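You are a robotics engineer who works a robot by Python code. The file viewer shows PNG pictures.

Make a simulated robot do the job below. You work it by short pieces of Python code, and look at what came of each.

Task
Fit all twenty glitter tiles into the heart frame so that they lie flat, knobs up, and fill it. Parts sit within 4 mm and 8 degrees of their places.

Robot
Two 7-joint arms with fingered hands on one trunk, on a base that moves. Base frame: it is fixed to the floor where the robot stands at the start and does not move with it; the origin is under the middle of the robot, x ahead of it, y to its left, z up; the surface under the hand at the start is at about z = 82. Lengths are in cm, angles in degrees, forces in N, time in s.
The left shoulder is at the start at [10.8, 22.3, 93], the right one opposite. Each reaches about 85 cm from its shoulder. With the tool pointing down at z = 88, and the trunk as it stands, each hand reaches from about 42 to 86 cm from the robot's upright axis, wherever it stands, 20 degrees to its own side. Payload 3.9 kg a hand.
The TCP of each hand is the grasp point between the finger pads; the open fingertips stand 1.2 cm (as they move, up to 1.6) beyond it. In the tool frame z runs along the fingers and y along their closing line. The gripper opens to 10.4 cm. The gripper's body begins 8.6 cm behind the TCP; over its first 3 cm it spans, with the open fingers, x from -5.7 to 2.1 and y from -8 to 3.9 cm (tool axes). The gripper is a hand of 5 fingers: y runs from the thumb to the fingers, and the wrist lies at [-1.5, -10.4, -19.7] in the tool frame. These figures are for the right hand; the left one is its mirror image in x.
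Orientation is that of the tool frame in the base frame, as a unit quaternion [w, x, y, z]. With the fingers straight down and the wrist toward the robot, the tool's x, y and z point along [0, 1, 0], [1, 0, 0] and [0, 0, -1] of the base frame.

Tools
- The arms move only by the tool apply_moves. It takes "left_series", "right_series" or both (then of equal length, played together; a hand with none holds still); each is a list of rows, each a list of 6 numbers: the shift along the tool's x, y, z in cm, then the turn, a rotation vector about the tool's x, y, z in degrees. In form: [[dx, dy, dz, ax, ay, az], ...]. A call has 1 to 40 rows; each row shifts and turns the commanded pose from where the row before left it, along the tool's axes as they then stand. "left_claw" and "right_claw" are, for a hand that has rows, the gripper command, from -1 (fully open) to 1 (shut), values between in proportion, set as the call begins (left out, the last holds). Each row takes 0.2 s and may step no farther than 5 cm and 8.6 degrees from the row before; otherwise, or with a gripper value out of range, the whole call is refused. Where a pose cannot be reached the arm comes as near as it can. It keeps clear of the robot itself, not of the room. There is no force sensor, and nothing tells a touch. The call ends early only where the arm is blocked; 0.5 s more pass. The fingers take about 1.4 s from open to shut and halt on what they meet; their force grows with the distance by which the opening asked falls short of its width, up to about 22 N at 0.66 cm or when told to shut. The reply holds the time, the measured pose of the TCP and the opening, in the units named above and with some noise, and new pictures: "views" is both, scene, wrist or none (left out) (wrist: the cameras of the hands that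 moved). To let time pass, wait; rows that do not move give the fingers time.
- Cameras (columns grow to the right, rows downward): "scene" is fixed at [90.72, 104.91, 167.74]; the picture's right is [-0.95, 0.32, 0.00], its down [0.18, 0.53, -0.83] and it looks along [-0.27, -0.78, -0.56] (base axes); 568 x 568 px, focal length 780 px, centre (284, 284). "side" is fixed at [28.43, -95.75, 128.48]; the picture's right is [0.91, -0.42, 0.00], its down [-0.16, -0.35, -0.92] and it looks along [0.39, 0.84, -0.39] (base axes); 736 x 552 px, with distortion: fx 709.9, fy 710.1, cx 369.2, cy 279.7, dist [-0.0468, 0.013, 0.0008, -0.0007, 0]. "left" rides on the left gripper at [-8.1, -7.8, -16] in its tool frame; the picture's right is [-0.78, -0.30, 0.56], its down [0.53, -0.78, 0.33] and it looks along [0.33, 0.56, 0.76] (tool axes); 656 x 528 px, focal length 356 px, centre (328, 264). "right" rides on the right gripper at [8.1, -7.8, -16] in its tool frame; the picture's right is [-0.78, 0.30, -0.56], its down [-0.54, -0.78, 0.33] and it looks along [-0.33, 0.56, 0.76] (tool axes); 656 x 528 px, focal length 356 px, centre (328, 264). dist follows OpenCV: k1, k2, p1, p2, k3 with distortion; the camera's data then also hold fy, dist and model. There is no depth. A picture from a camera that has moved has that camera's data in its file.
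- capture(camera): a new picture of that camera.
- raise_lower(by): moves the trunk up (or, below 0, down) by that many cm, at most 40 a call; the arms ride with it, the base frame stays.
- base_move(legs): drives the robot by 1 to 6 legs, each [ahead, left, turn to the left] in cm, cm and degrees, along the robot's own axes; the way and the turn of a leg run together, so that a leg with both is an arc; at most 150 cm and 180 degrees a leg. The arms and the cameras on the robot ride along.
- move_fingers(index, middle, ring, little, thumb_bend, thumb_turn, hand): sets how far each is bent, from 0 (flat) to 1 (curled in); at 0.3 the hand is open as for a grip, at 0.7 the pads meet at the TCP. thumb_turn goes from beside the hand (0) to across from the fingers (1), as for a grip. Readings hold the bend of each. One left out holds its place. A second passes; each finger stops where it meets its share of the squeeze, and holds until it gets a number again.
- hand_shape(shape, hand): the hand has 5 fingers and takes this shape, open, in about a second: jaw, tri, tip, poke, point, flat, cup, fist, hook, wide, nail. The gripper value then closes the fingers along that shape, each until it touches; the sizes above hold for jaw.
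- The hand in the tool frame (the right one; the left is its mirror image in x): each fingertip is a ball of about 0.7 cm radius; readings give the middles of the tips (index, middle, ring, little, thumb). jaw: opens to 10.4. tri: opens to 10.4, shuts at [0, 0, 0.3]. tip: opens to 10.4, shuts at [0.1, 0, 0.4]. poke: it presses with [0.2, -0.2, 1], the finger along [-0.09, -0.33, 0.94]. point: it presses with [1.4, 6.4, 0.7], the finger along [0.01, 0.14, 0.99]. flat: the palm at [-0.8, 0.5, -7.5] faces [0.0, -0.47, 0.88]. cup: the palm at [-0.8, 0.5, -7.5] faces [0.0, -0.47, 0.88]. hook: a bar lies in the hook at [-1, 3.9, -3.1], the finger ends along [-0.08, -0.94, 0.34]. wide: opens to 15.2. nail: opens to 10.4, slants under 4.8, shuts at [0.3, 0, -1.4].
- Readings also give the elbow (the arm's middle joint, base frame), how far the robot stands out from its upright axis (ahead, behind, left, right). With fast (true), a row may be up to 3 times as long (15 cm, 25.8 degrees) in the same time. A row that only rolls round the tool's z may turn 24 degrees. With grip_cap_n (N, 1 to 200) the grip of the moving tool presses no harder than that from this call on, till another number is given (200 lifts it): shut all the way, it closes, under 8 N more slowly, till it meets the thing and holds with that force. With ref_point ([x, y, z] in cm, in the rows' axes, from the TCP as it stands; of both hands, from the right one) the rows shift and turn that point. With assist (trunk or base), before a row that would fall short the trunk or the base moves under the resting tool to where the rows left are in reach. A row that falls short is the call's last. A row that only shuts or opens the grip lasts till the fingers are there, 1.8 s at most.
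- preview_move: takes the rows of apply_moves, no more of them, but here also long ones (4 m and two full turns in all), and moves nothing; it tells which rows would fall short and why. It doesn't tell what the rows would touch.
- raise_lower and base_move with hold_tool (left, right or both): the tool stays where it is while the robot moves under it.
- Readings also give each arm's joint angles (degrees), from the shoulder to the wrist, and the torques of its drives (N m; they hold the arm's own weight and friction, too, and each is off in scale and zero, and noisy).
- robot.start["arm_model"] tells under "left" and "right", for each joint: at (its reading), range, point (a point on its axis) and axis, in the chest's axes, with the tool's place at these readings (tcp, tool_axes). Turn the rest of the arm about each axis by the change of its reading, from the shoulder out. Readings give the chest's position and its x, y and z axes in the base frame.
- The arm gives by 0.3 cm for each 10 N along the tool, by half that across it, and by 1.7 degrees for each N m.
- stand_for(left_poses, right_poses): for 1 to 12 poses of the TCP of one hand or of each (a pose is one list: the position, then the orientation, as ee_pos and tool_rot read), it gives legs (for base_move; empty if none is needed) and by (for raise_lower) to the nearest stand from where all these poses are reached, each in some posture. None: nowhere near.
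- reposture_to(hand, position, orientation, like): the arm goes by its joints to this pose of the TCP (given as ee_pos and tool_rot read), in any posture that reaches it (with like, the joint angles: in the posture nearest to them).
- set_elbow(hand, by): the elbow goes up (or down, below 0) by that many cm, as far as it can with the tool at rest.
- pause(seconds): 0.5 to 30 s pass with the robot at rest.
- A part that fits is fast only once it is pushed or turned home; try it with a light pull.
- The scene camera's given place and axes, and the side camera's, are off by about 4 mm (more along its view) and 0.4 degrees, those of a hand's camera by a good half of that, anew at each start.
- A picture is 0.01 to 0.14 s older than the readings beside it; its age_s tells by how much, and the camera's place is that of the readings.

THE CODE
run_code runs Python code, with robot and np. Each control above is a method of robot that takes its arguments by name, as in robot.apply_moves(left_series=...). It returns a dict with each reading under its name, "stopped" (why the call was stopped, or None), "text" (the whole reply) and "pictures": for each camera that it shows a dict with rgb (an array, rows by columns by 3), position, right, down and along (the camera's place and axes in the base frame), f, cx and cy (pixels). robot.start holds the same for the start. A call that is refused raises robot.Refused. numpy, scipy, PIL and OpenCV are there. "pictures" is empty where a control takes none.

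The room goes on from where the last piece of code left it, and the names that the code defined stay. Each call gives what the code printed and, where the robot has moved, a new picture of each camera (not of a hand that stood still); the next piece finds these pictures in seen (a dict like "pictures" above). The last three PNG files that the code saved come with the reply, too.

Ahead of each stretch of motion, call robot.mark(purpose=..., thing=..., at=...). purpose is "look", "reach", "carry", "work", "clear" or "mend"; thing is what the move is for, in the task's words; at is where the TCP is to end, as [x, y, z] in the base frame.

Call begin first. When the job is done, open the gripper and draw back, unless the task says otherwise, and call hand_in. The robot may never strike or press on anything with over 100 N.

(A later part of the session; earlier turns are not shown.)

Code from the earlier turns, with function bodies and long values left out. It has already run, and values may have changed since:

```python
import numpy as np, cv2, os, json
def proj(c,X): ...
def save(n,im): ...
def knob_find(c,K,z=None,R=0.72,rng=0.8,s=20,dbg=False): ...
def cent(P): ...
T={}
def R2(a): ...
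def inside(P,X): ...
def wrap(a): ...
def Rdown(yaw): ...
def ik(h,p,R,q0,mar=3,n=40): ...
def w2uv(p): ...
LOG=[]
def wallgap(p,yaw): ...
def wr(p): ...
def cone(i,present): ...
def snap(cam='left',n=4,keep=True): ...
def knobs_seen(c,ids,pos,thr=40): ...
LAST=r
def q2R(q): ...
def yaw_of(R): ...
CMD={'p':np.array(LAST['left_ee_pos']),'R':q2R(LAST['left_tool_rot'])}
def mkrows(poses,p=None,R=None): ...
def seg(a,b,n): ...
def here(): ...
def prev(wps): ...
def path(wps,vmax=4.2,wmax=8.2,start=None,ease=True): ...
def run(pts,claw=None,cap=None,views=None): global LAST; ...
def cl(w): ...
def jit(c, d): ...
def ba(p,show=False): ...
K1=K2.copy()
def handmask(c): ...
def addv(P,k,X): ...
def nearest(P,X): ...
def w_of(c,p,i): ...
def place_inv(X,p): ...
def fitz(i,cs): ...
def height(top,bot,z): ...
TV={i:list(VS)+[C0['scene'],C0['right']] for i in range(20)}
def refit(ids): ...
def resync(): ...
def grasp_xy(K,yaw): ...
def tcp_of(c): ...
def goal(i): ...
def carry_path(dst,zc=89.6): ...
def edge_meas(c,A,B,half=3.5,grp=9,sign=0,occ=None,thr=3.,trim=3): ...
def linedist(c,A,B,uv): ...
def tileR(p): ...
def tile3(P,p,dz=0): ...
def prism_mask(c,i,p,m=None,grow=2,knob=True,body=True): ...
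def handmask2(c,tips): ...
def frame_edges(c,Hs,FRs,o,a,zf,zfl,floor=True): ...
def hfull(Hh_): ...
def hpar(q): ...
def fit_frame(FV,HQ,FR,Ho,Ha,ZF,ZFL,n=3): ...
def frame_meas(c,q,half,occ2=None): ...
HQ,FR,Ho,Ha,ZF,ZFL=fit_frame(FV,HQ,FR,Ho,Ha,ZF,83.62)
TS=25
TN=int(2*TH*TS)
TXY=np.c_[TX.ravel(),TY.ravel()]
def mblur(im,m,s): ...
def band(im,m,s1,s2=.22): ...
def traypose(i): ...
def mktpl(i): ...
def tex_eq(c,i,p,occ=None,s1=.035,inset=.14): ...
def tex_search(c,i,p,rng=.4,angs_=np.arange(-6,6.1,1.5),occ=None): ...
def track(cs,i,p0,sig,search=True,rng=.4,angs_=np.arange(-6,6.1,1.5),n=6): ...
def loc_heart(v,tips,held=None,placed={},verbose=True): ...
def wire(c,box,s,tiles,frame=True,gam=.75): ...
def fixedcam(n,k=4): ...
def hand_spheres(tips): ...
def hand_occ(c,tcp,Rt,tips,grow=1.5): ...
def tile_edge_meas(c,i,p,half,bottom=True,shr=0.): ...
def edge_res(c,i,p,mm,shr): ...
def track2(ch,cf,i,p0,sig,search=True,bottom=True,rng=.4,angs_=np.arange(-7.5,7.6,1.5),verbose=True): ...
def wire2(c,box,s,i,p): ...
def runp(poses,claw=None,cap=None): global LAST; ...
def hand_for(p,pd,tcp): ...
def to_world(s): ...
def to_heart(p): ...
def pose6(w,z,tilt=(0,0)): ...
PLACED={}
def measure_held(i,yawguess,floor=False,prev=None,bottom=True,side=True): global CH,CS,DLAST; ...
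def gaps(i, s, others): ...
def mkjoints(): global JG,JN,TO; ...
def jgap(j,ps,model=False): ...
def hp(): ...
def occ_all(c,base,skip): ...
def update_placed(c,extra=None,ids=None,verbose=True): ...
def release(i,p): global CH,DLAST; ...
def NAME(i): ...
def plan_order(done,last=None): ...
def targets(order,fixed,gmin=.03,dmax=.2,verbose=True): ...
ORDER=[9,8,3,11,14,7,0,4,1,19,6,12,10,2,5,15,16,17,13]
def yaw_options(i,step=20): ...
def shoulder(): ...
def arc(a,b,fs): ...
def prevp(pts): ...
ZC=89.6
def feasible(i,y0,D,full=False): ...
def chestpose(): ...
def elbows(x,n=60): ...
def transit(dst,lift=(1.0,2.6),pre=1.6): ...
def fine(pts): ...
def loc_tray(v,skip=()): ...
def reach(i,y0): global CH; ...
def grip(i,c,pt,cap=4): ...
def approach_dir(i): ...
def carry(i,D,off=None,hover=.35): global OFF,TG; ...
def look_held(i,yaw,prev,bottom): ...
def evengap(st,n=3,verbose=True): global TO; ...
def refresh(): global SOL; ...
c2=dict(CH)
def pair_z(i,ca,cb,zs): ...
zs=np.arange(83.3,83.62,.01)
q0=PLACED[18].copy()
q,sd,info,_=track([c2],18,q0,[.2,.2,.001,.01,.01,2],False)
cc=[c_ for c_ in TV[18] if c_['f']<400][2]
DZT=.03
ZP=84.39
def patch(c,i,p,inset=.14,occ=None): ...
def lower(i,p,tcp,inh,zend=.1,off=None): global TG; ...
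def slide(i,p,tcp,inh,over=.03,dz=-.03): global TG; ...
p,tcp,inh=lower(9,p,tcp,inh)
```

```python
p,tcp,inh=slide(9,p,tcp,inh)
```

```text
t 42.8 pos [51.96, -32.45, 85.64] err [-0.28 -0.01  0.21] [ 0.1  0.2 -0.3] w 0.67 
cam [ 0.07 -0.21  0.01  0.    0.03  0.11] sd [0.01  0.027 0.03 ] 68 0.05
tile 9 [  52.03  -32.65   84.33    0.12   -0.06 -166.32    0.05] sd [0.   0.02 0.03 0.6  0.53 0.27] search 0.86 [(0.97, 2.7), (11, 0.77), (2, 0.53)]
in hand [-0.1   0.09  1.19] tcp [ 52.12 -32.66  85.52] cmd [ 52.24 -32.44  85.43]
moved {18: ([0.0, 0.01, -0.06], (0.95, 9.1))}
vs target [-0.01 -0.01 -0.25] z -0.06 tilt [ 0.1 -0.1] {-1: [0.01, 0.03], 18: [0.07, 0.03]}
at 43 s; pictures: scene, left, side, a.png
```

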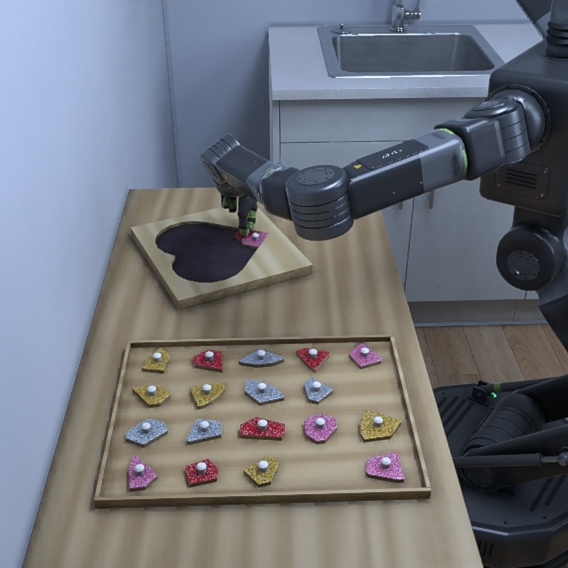

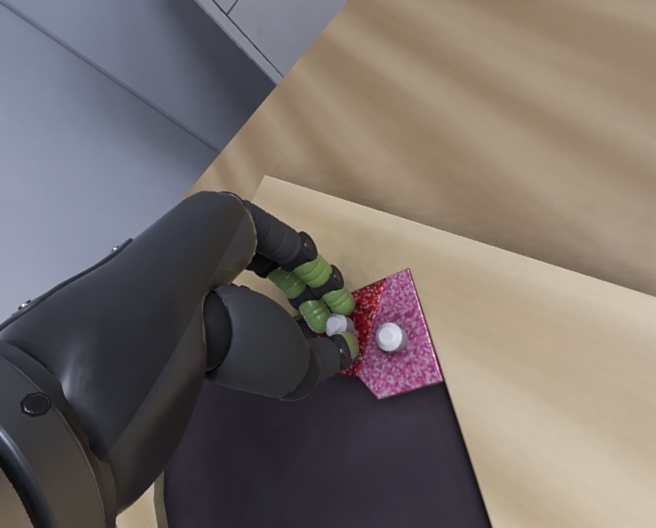

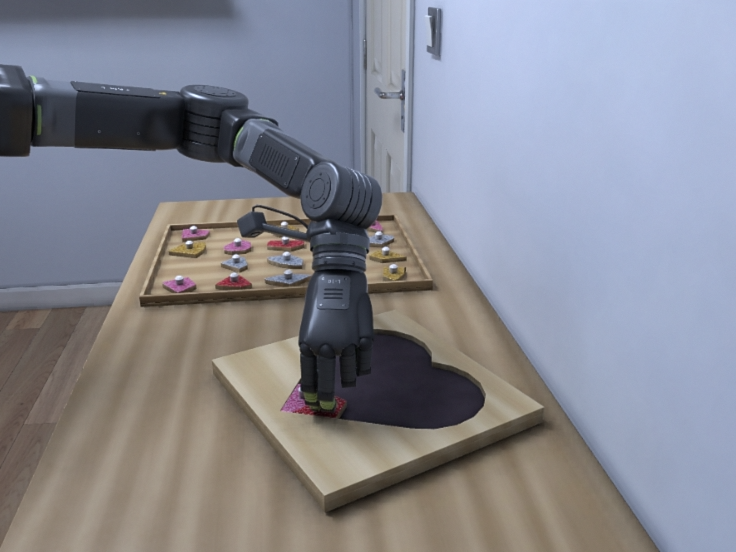

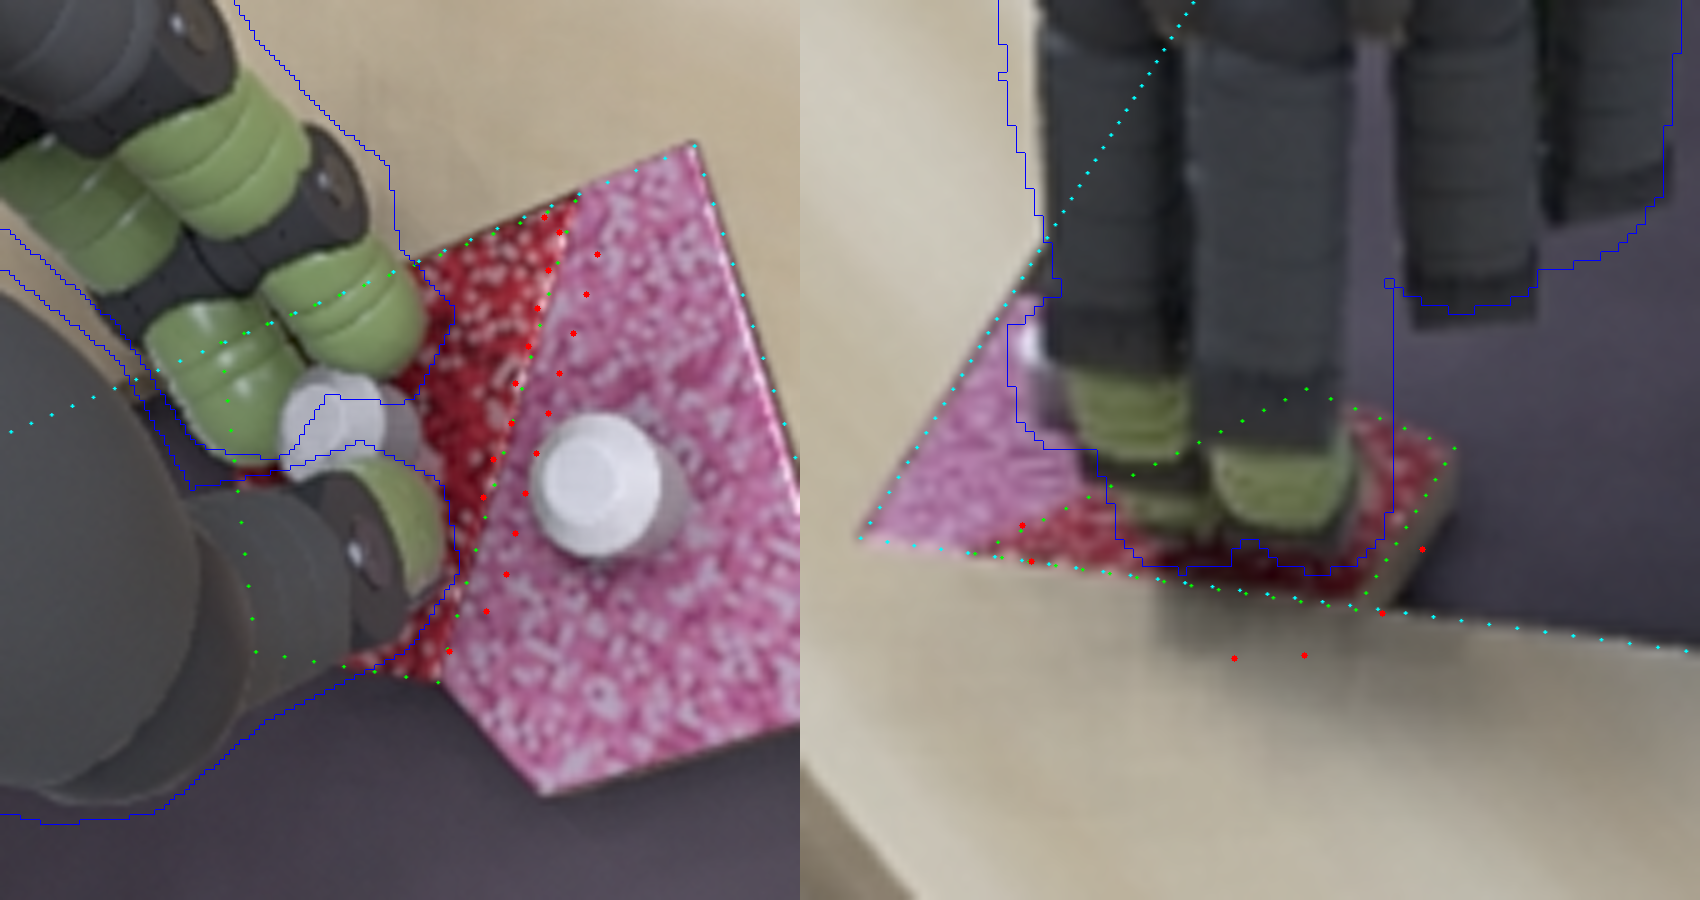

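```python
def summary(o):
    for D in sorted({k[0] for k in o}): print('D',D,'ok at',[k[1] for k,x in o.items() if k[0]==D and x=='ok'],'wall',[k[1] for k,x in o.items() if k[0]==D and x.startswith('wall')])
def choose(i,o,step=20,need=1):
    best=None
    for (D,y0),x in o.items():
        if x!='ok': continue
        mg=min(sum(1 for _ in __import__('itertools').takewhile(lambda k:o.get((D,y0+sg*k*step))=='ok',range(1,4))) for sg in(-1,1))
        cost=max(abs(y0-CMD['yaw']),100)+max(abs(D),100)+.25*abs(y0-CMD['yaw'])+.25*abs(y0+D+30)+(150 if mg<1 else 25 if mg<2 else 0)
        if best is None or cost<best[0]: best=(cost,y0,D,mg)
    print('choice',best);return best
release(9,p)
o=yaw_options(8);summary(o);ch=choose(8,o)
```

```text
t 44.5 pos [51.98, -32.44, 85.65] err [-0.26  0.    0.22] [ 0.1  0.2 -0.3] w 2.53 
cam [ 0.06 -0.21 -0.    0.01  0.03  0.07] sd [0.01  0.026 0.029] 67 0.04
free fit [  52.    -32.62   84.32   -0.23   -0.07 -166.43] [0.   0.01 0.02 0.24 0.24 0.12] [(0.97, 5.7)]
moved {18: ([-0.0, 0.03, -0.22], (0.95, 10.8)), 9: ([-0.03, 0.07, -0.15], (0.97, 5.6))}
vs goal [-0.11  0.04 -0.4 ] {-1: [0.04, 0.07], 18: [0.02, -0.01]}
D 21.6 ok at [-140, -120, -100, -80, -60, -40, -20, 0, 20, 40, 60, 80] wall []
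choice (216.57656112991168, -100, 21.6, 2)
at 45 s; pictures: scene, left, side
```

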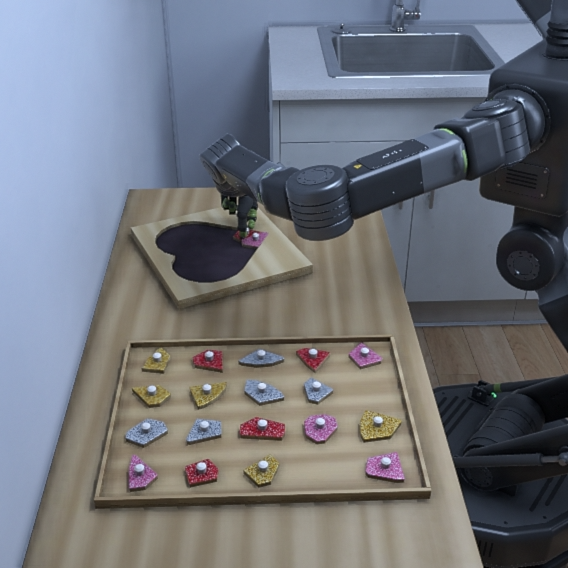

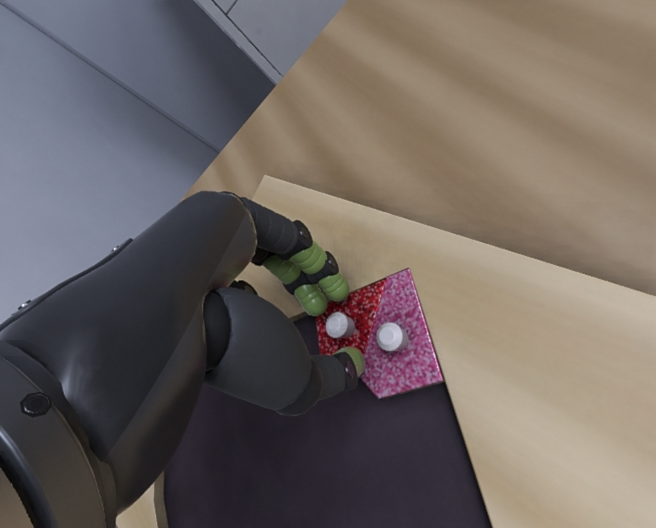

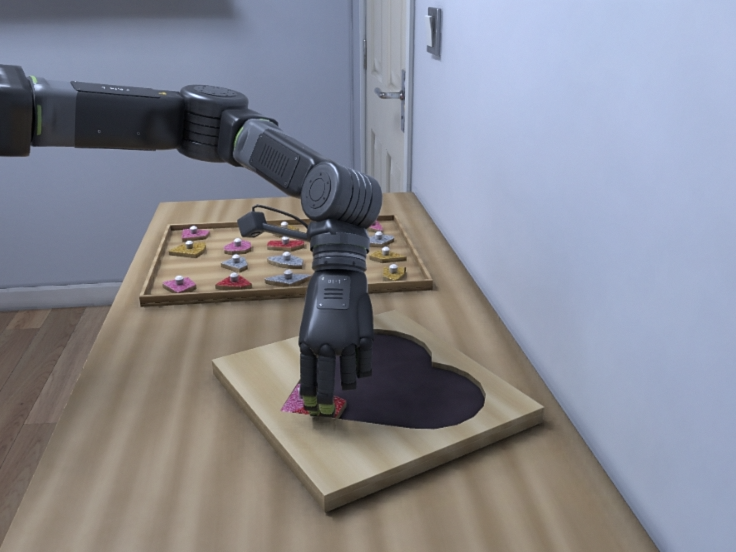

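```python
_patch0=patch;_loc0=loc_heart
def patch(c,i,p,inset=.14,occ=None):
    global TXY
    keep=TXY;TXY=keep*c.get('ks',1.)
    try: return _patch0(c,i,p,inset,occ)
    finally: TXY=keep
def loc_heart(*a,**k):
    c=_loc0(*a,**k);c['ks']=.9965;return c
def fetch(i,y0,D,**k):
    c,pt=reach(i,y0);assert np.abs(pt-traypose(i))[:2].max()<.25;refresh();grip(i,c,pt)
    assert .35<LAST['left_grip_width']<1.1;return carry(i,D,**k)
HB=np.array([-.14,0,.03])
p,tcp,inh=fetch(8,-40,21.6)
```

```text
t 49.3 pos [54.83, 16.97, 87.06] err [-0.18  0.01  0.16] [-0.1  0.3 -0.1] w 2.54 elb [22.41, 32.86, 121.46] q [77, 142, -106, 111, 118, -28, -36] 
tray (array([-0.  , -0.01, -0.07, -0.03,  0.01,  0.01]), 8, np.float64(0.09)) tcp [54.87 17.   86.93] cmd [55.01 16.96 86.9 ]
tile in tray off [ 0.01  0.   -0.   -0.01  0.01 -0.04] [(0.98, 6.8)]
oversize 0.023 rms 0.031 worst [(17, 18, 0.12), (17, 18, -0.11), (0, 7, 0.1), (-1, 0, 0.1), (0, 7, -0.09), (13, 17, 0.08)]
t 50.3 pos [55.03, 16.88, 84.79] err [-0.11 -0.01  0.17] [-0.1  0.3 -0.1] w 2.54 elb [23.56, 32.94, 120.19] q [79, 140, -110, 110, 117, -25, -37] 
t 51.6 pos [55.03, 16.92, 84.76] err [-0.11  0.03  0.14] [-0.1  0.3 -0.1] w 0.76 elb [23.56, 32.94, 120.19] q [79, 140, -110, 110, 117, -25, -37] 
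[[-0.91, 0.68, 0.38], [0.9, 1.18, 0.51], [2.51, -0.75, -5.54], [3.56, -0.81, -6.14], [-0.01, -1.32, 0.36]]
id cone gap clear disp: [(8, 0.68, 0.03, 0.34, 0.13), (3, 0.63, 0.03, 0.31, 0.08), (11, 0.75, 0.03, 0.37, 0.18)]
t 56.7 pos [55.38, -35.08, 86.9] err [-0.16  0.24  0.21] [-0.2 -0.1  0. ] w 0.73 elb [47.16, -0.65, 100.28] q [50, 48, -46, 102, 28, -94, 72] 
[[-0.9, 0.82, 0.43], [0.9, 1.18, 0.51], [2.58, -0.57, -6.17], [3.57, -0.69, -6.7], [-0.02, -1.17, 0.23]] cone 0.68 off [ 0.3  -0.01]
cam [ 0.12 -0.11  0.08 -0.09  0.02  0.16] sd [0.004 0.007 0.012] 105 0.1
tile 8 [ 55.61 -35.14  85.57  -2.84   1.98  17.36   0.03] sd [0.02 0.01 0.03 0.83 0.89 0.59] search 0.53 [(0.81, 2.0), (20, 0.43), (6, 0.1)]
in hand [0.16 0.1  1.18] tcp [ 55.46 -35.26  86.75] cmd [ 55.54 -35.32  86.69]
moved {18: ([-0.01, -0.01, -0.05], (0.96, 11.6)), 9: ([-0.01, -0.02, -0.0], (0.97, 9.6))}
vs target [ 0.39  0.12 -4.25] z 1.18 tilt [-2.8  2. ] {-1: [0.21, 0.55], 9: [0.62, 0.37]}
at 57 s; pictures: scene, left, side, a.png
```

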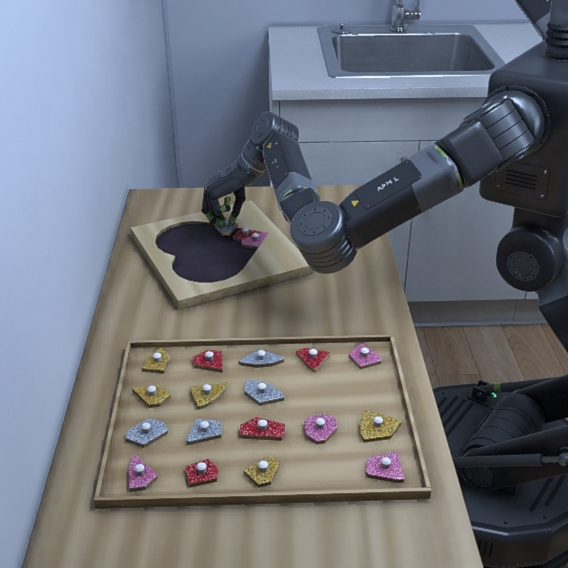

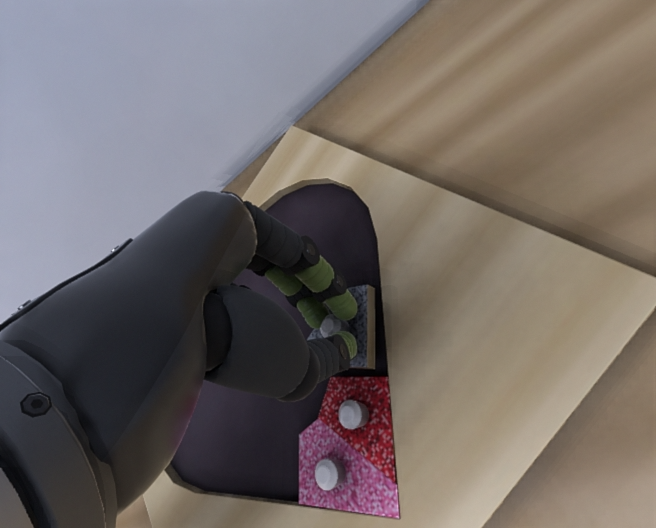

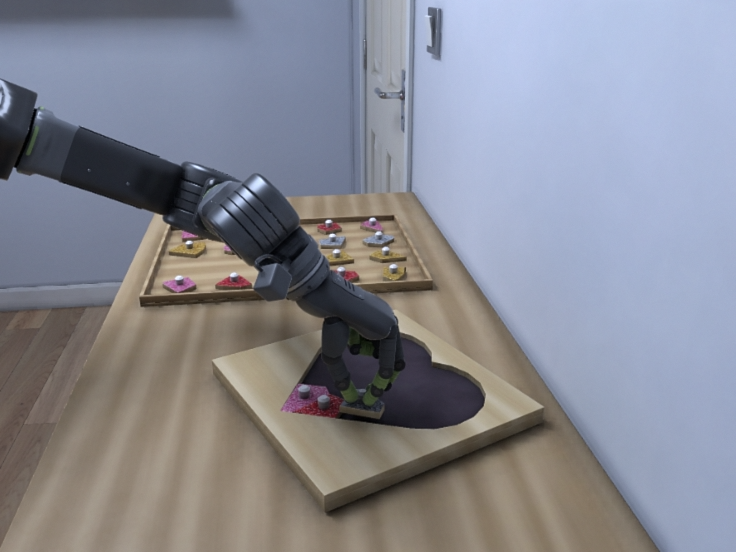

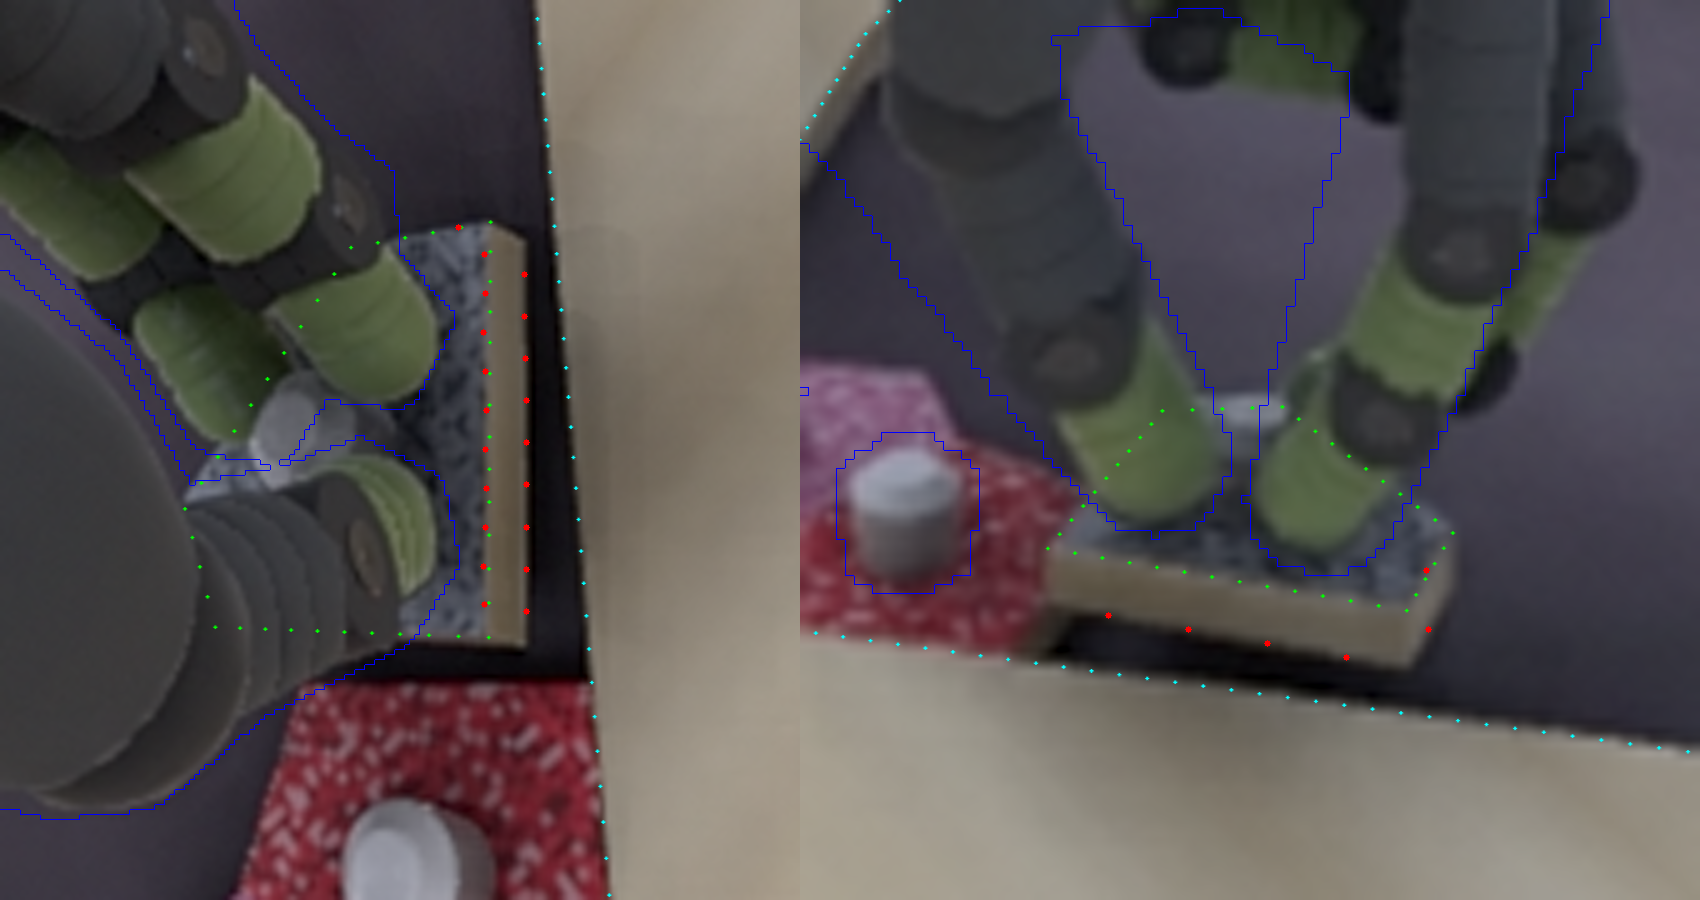

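```python
def seat(i,p,tcp,inh):
    p,tcp,inh=lower(i,p,tcp,inh)
    g=min(min(v) for v in gaps(i,to_heart(p),hp()).values())
    if p[2]-ZP>.4 or np.abs(p[3:5]).max()>3.5 or g<-.06: print('NOT IN');return p,tcp,inh,False
    p,tcp,inh=slide(i,p,tcp,inh);e=wrap(to_heart(p)-TG)
    ok=np.abs(e[:2]).max()<.09 and abs(e[2])<1.3 and abs(p[2]-ZP)<.13 and np.abs(p[3:5]).max()<2.2;print('seated',ok)
    return p,tcp,inh,ok
def simq(q,pts):
    c,Rc=chestpose();lo=999
    for x in pts:
        q,e,P=ik('left',Rc.T@(x[:3]-c),Rc.T@Rdown(x[3]),q,mar=1);E=c+Rc@P[3]
        if w2uv(E)[0]>20: lo=min(lo,E[2])
    return q,E,lo
ends=[(a,r) for a,r in LOG if 'left_joint angles' in r]
for (a,ra),(b,rb) in zip(ends,ends[1:]):
    if np.linalg.norm(a[:2]-b[:2])>20:
        q,E,lo=simq(np.array(ra['left_joint angles']),arc(np.r_[a[:2],ZC,a[3]],np.r_[b[:2],ZC,b[3]],np.arange(1,21)/20)+[b]);print('sim',E.round(),round(lo),'real',rb['left_elbow'])
p,tcp,inh,ok=seat(8,p,tcp,inh)
if ok: release(8,p);o=yaw_options(3);summary(o);ch=choose(3,o)
```

```text
sim [ 49.  -8. 114.] 113 real [49.38, -8.47, 117.01]
sim [ 20.  34. 114.] 110 real [22.22, 33.03, 119.65]
sim [ 50.   6. 110.] 110 real [49.92, 6.06, 110.52]
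sim [ 23.  33. 122.] 111 real [22.41, 32.86, 121.46]
sim [46. -1. 98.] 98 real [47.16, -0.65, 100.28]
t 58.1 pos [55.26, -35.44, 85.73] err [-0.19  0.08  0.13] [-0.1  0.3  0.1] w 0.77 
cam [-0.02 -0.03  0.06 -0.15 -0.05  0.05] sd [0.003 0.006 0.011] 126 0.15
tile 8 [ 55.5  -35.29  84.44  -0.31   0.11  23.78   0.02] sd [0.03 0.02 0.04 0.88 0.81 0.48] search 0.66 [(0.78, 2.1), (11, 0.44), (2, 0.34)]
in hand [0.14 0.1  1.18] tcp [ 55.35 -35.45  85.61] cmd [ 55.45 -35.52  85.6 ]
moved {18: ([-0.01, -0.03, -0.01], (0.96, 11.3)), 9: ([-0.01, -0.02, -0.03], (0.97, 8.8))}
vs target [ 0.26 -0.01  2.18] z 0.05 tilt [-0.3  0.1] {-1: [0.3, 0.13], 9: [0.41, 0.58]}
t 58.9 pos [54.96, -35.45, 85.55] err [-0.19  0.1   0.03] [-0.2 -0.2 -0.2] w 0.79 
cam [-0.09 -0.07  0.08 -0.19  0.13  0.05] sd [0.003 0.006 0.012] 111 0.08
tile 8 [ 55.15 -35.31  84.37  -0.2   -0.22  21.04   0.02] sd [0.03 0.02 0.04 0.88 0.88 0.5 ] search 0.63 [(0.79, 2.0), (11, 0.41), (1, 1.1)]
in hand [0.15 0.1  1.16] tcp [ 54.98 -35.47  85.52] cmd [ 55.15 -35.55  85.52]
moved {18: ([-0.01, 0.02, 0.01], (0.96, 11.2)), 9: ([-0.01, 0.02, 0.04], (0.97, 8.1))}
vs target [-0.1   0.01 -0.57] z -0.02 tilt [-0.2 -0.2] {-1: [-0.05, -0.01], 9: [0.26, 0.25]}
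seated False
at 59 s; pictures: scene, left, side, a.png
```

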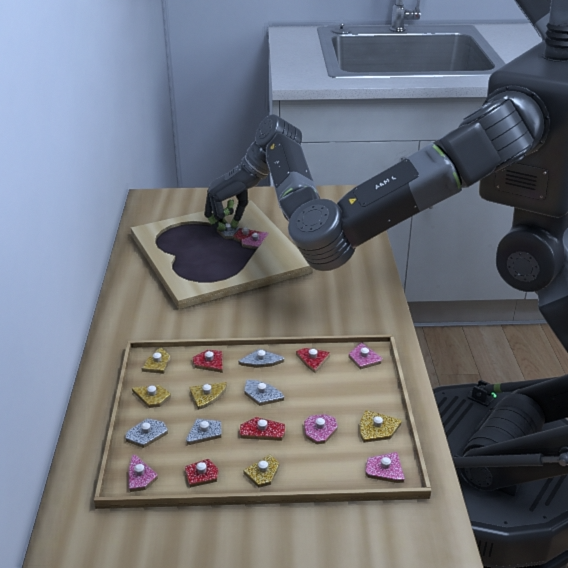

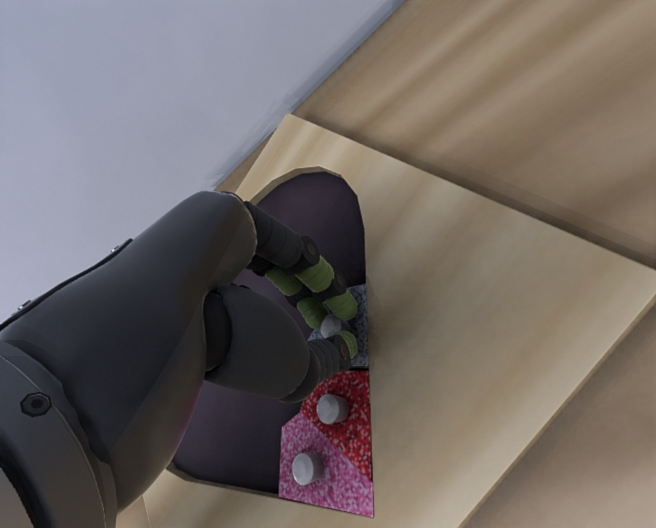

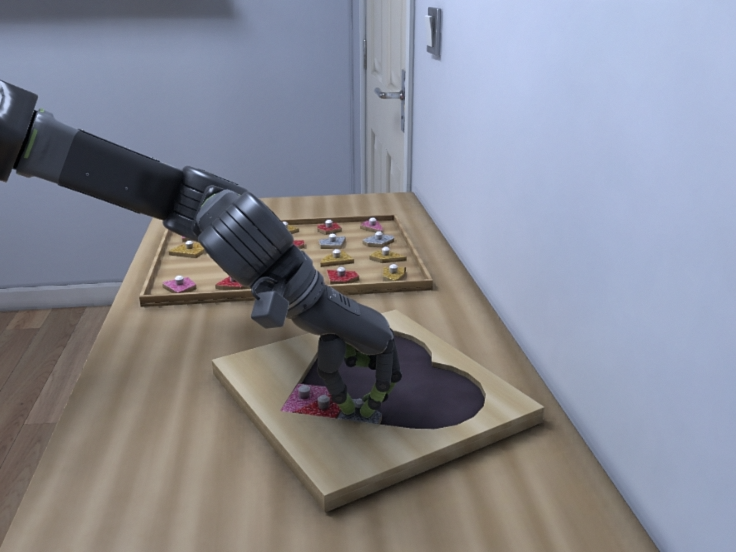

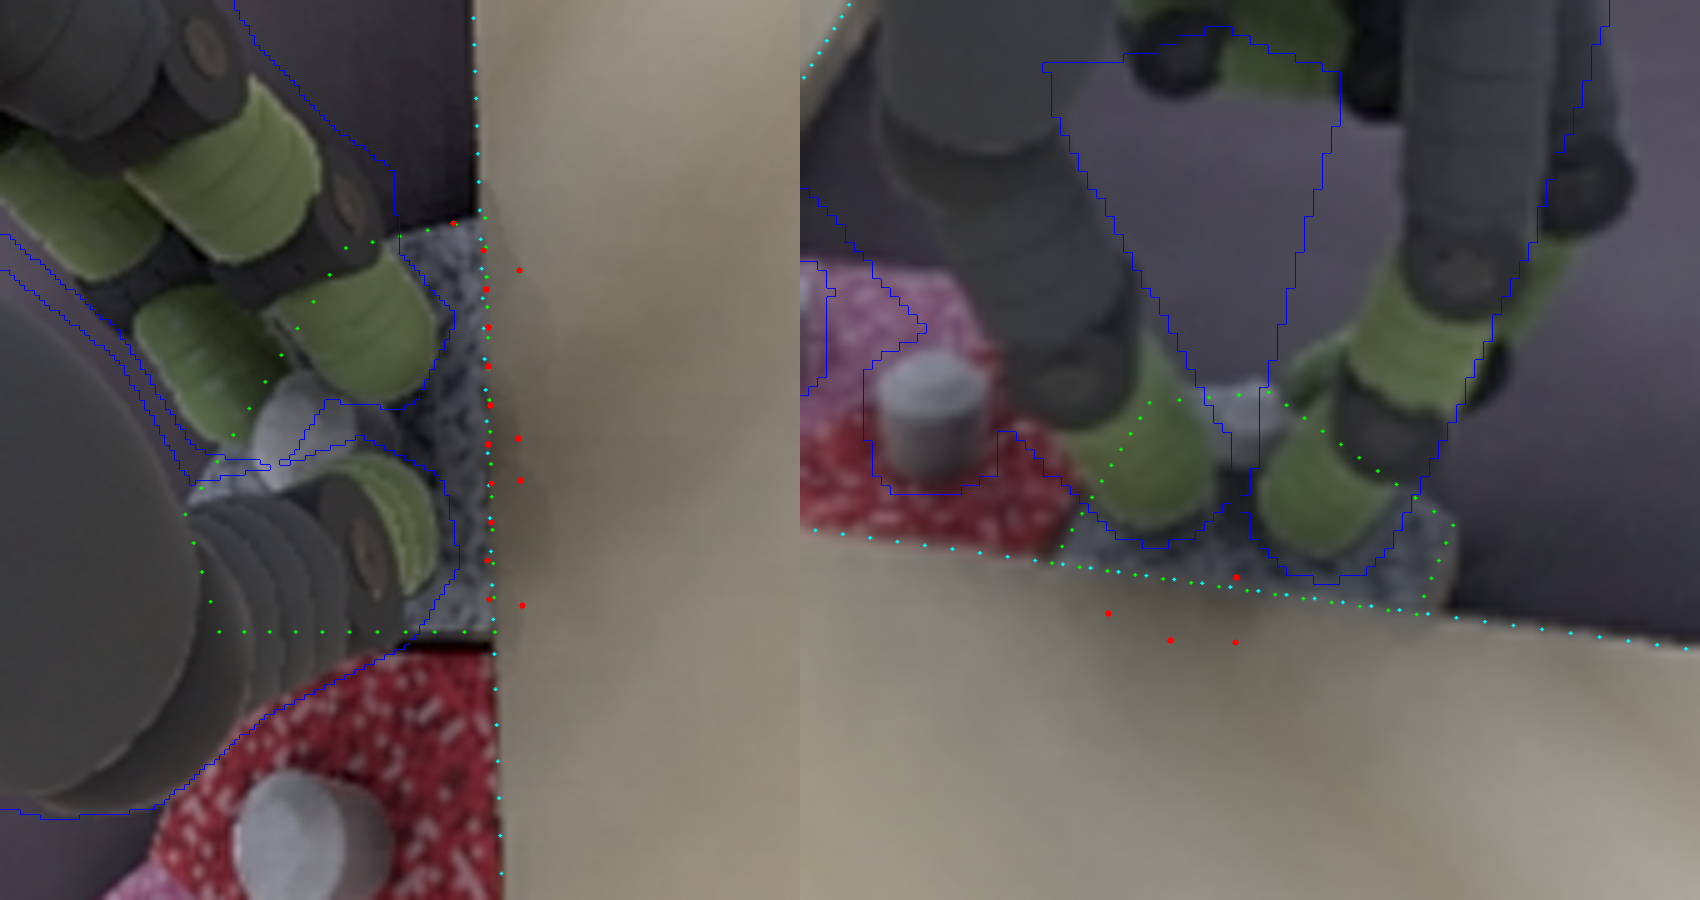

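```python
def seat(i,p,tcp,inh):
    p,tcp,inh=lower(i,p,tcp,inh)
    g=min(min(v) for v in gaps(i,to_heart(p),hp()).values())
    if p[2]-ZP>.4 or np.abs(p[3:5]).max()>3.5 or g<-.06: print('NOT IN');return p,tcp,inh,False
    p,tcp,inh=slide(i,p,tcp,inh);e=wrap(to_heart(p)-TG)
    ok=np.linalg.norm(e[:2])<.11 and abs(e[2])<1.3 and abs(p[2]-ZP)<.13 and np.abs(p[3:5]).max()<2.2;print('seated',ok)
    return p,tcp,inh,ok
def elbow_low(i,y0,D):
    g=goal(i);a=here();a[2]=ZC;b=np.r_[K1[i,:2],ZC,y0];e=np.r_[g[:2],ZC,y0+D];fs=np.arange(1,17)/16
    return simq(np.array(LAST['left_joint angles']),arc(a,b,fs)+[np.r_[b[:2],84.6,y0],b]+arc(b,e,fs)+[np.r_[e[:2],85.5,e[3]]])[2]
def plan(i):
    o=yaw_options(i);summary(o)
    print('elbow',{(int(k[0]),k[1]):int(elbow_low(i,k[1],k[0])) for k,x in o.items() if x=='ok'},'yaw now',round(CMD['yaw']))
release(8,p);plan(3)
```

```text
t 60.6 pos [54.98, -35.44, 85.56] err [-0.17  0.11  0.04] [-0.1 -0.1 -0.2] w 2.72 
cam [-0.08 -0.07  0.08 -0.2   0.12  0.05] sd [0.003 0.006 0.012] 110 0.08
free fit [ 55.14 -35.3   84.35   0.29   0.32  21.67] [0.03 0.02 0.05 0.35 0.42 0.22] [(0.89, 5.7)]
moved {18: ([-0.0, -0.0, 0.01], (0.96, 11.1)), 9: ([0.0, 0.0, 0.13], (0.96, 5.0)), 8: ([-0.03, -0.0, 0.47], (0.89, 5.7))}
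vs goal [-0.09 -0.12 -0.1 ] {-1: [-0.06, -0.05], 9: [0.23, 0.24]}
D -137.7 ok at [0, 20, 40, 60, 80, 100, 120, 140, 160, 180] wall [-60, -40]
D 222.3 ok at [-140] wall []
elbow {(-137, 0): 101, (-137, 20): 101, (-137, 40): 100, (-137, 60): 99, (-137, 80): 99, (-137, 100): 101, (-137, 120): 101, (-137, 140): 101, (-137, 160): 101, (-137, 180): 101, (222, -140): 100} yaw now -16
at 61 s; pictures: scene, left, side
```

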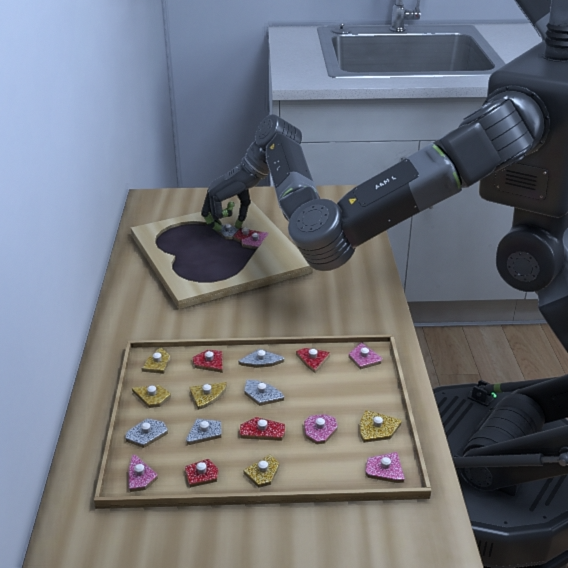

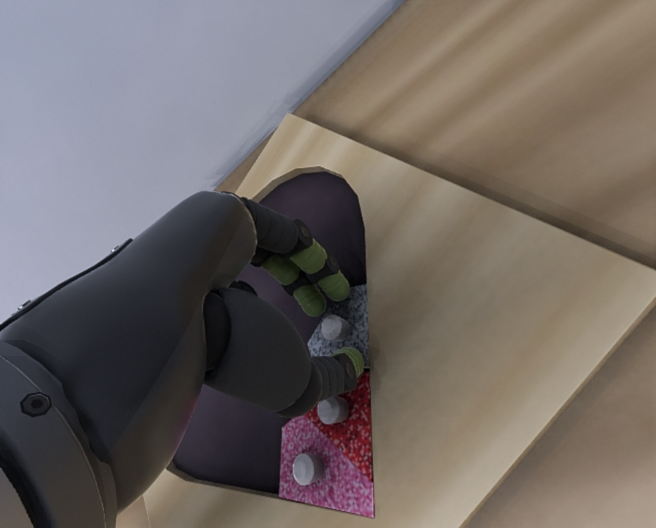

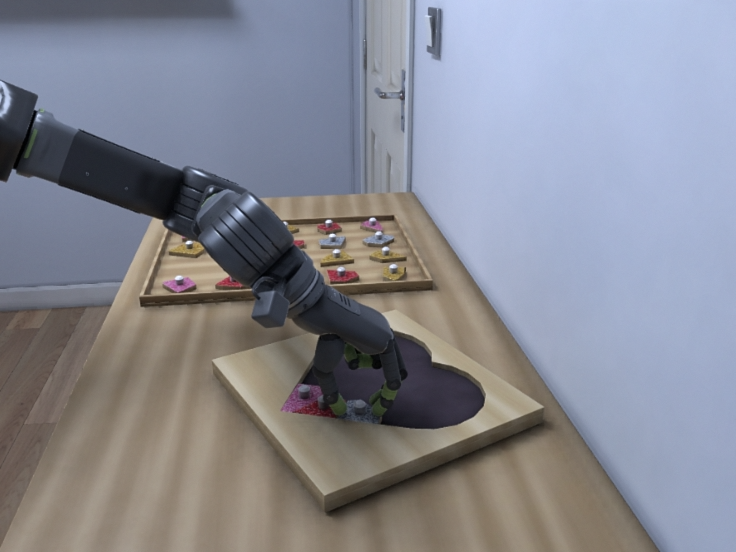

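```python
OPEN=2.25
def cycle(i,y0,D,nxt):
    global p,tcp,inh,ok
    p,tcp,inh=fetch(i,y0,D)
    assert np.abs(p[3:5]).max()<8 and abs(wrap(to_heart(p)-TG)[2])<12
    p,tcp,inh,ok=seat(i,p,tcp,inh)
    if ok:
        release(i,p)
        if nxt is not None: plan(nxt)
        save('a.png',topview(CH))
def topview(c,s=26):
    xs=12-(np.arange(25*s)+.5)/s;ys=13.5-(np.arange(27*s)+.5)/s;X,Y=np.meshgrid(xs,ys,indexing='ij');W=np.dstack([np.dstack([X,Y])@R2(Ha).T+Ho,np.full_like(X,ZP)])
    uv=proj(c,W).astype(np.float32);uv[((W-c['position'])@c['along'])<1]=-100
    return 255*np.clip(cv2.remap(c['f32'],uv[...,0],uv[...,1],cv2.INTER_CUBIC)/255,0,1)**.75
cycle(3,60,-137.7,11)
```

```text
t 65.2 pos [52.56, 8.87, 86.98] err [-0.03  0.01  0.08] [ 0.1 -0.1 -0.1] w 2.43 elb [40.46, 20.93, 128.52] q [24, 118, -61, 132, 63, -76, 152] 
tray (array([-0.15, -0.02,  0.13, -0.1 , -0.02, -0.02]), 8, np.float64(0.14)) tcp [52.46  8.8  86.88] cmd [52.59  8.86 86.9 ]
tile in tray off [-0.02  0.02  0.    0.01  0.01 -0.07] [(0.98, 8.0)]
oversize 0.023 rms 0.03 worst [(17, 18, 0.12), (17, 18, -0.11), (-1, 0, 0.1), (0, 7, 0.1), (0, 7, -0.08), (13, 17, 0.08)]
t 66.7 pos [52.59, 8.95, 84.81] err [-0.14  0.02  0.14] [ 0.1 -0.1 -0.1] w 2.43 elb [41.5, 20.66, 126.64] q [22, 115, -63, 131, 60, -75, 154] 
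t 68.1 pos [52.54, 8.95, 84.81] err [-0.19  0.02  0.14] [ 0.1 -0.1 -0.1] w 0.96 elb [41.5, 20.66, 126.64] q [22, 115, -63, 131, 60, -75, 155] 
[[-0.89, 1.1, 0.41], [0.97, 0.68, 0.39], [2.36, -0.66, -5.8], [3.57, -0.76, -6.51], [0.02, -1.27, 0.21]]
id cone gap clear disp: [(3, 0.63, 0.03, 0.31, 0.07), (11, 0.75, 0.03, 0.37, 0.19), (14, 0.42, 0.04, 0.23, 0.09)]
t 73.6 pos [59.42, -38.17, 86.67] err [-0.21  0.08 -0.02] [-0.3  0.3  0.2] w 0.82 elb [47.64, -0.0, 100.67] q [50, 49, -35, 81, 64, -66, -7] 
[[-0.89, 1.1, 0.41], [0.93, 0.77, 0.35], [2.51, -0.61, -6.3], [3.72, -0.73, -6.81], [0.02, -1.17, 0.27]] cone 0.63 off [0.3  0.02]
cam [ 0.11 -0.16  0.08 -0.03  0.02 -0.02] sd [0.01  0.017 0.008] 81 0.08
tile 3 [  59.33  -38.53   85.43   -1.75    0.42 -137.24    0.02] sd [0.01 0.01 0.02 0.4  0.36 0.17] search 0.85 [(0.96, 4.5), (17, 0.74), (13, 0.33)]
in hand [-0.24  0.04  1.16] tcp [ 59.55 -38.43  86.59] cmd [ 59.63 -38.25  86.69]
moved {18: ([0.04, 0.01, 0.02], (0.93, 7.6)), 9: ([0.04, 0.01, -0.12], (0.96, 10.4)), 8: ([0.04, 0.01, -0.07], (0.96, 10.0))}
vs target [ 0.01 -0.12  0.51] z 1.04 tilt [-1.8  0.4] {-1: [-0.04, -0.07, -0.04, -0.06], 8: [0.16, 0.18]}
t 74.8 pos [59.65, -37.97, 85.73] err [-0.24  0.13 -0.02] [-0.2  0.2 -0. ] w 0.82 
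cam [ 0.05 -0.15 -0.01 -0.04  0.16  0.09] sd [0.014 0.017 0.009] 82 0.07
tile 3 [  59.51  -38.24   84.57   -0.29   -0.09 -137.77   -0.01] sd [0.01 0.01 0.02 0.39 0.37 0.17] search 0.92 [(0.96, 4.5), (9, 0.26), (7, 0.42)]
in hand [-0.24  0.04  1.14] tcp [ 59.74 -38.19  85.71] cmd [ 59.89 -38.1   85.75]
moved {18: ([-0.01, -0.0, 0.01], (0.92, 7.6)), 9: ([-0.01, -0.0, 0.01], (0.96, 10.5)), 8: ([-0.01, 0.0, 0.02], (0.97, 9.6))}
vs target [ 0.23  0.13 -0.02] z 0.18 tilt [-0.3 -0.1] {-1: [0.29, 0.29, 0.27, 0.27], 8: [0.13, 0.14]}
t 75.4 pos [59.42, -38.21, 85.65] err [-0.23  0.06  0.1 ] [-0.4  0.1 -0. ] w 0.82 
cam [ 0.13 -0.17  0.01 -0.04  0.08  0.12] sd [0.012 0.017 0.009] 79 0.08
tile 3 [  59.35  -38.43   84.41   -0.31   -0.05 -137.81   -0.01] sd [0.01 0.01 0.02 0.39 0.38 0.17] search 0.91 [(0.96, 4.5), (10, 0.64), (7, 0.48)]
in hand [-0.24  0.04  1.15] tcp [ 59.57 -38.37  85.56] cmd [ 59.65 -38.27  85.55]
moved {18: ([0.01, 0.01, -0.02], (0.92, 7.3)), 9: ([0.01, 0.0, -0.02], (0.96, 10.4)), 8: ([0.0, 0.0, -0.02], (0.97, 9.4))}
vs target [ 0.04 -0.03 -0.05] z 0.02 tilt [-0.3 -0. ] {-1: [0.04, 0.04, 0.03, 0.03], 8: [0.12, 0.12]}
seated True
t 76.9 pos [59.44, -38.19, 85.67] err [-0.21  0.08  0.12] [-0.4  0.1 -0. ] w 2.33 
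cam [ 0.13 -0.17  0.   -0.03  0.09  0.12] sd [0.013 0.017 0.009] 80 0.08
free fit [  59.36  -38.42   84.35   -0.01   -0.16 -137.42] [0.02 0.01 0.03 0.28 0.24 0.09] [(0.96, 6.4)]
moved {18: ([0.0, 0.0, 0.0], (0.93, 7.3)), 9: ([0.0, 0.0, 0.0], (0.96, 10.4)), 8: ([0.0, 0.0, 0.01], (0.97, 9.9)), 3: ([-0.0, 0.02, 0.35], (0.96, 6.4))}
vs goal [-0.   -0.07  0.31] {-1: [0.06, 0.04, 0.06, 0.05], 8: [0.1, 0.11]}
D -49.4 ok at [-60, -40, -20, 0, 20, 40, 60, 80, 100, 120] wall [140]
elbow {(-49, -60): 102, (-49, -40): 100, (-49, -20): 101, (-49, 0): 101, (-49, 20): 101, (-49, 40): 97, (-49, 60): 98, (-49, 80): 101, (-49, 100): 101, (-49, 120): 102} yaw now -78
at 77 s; pictures: scene, left, side, a.png
```

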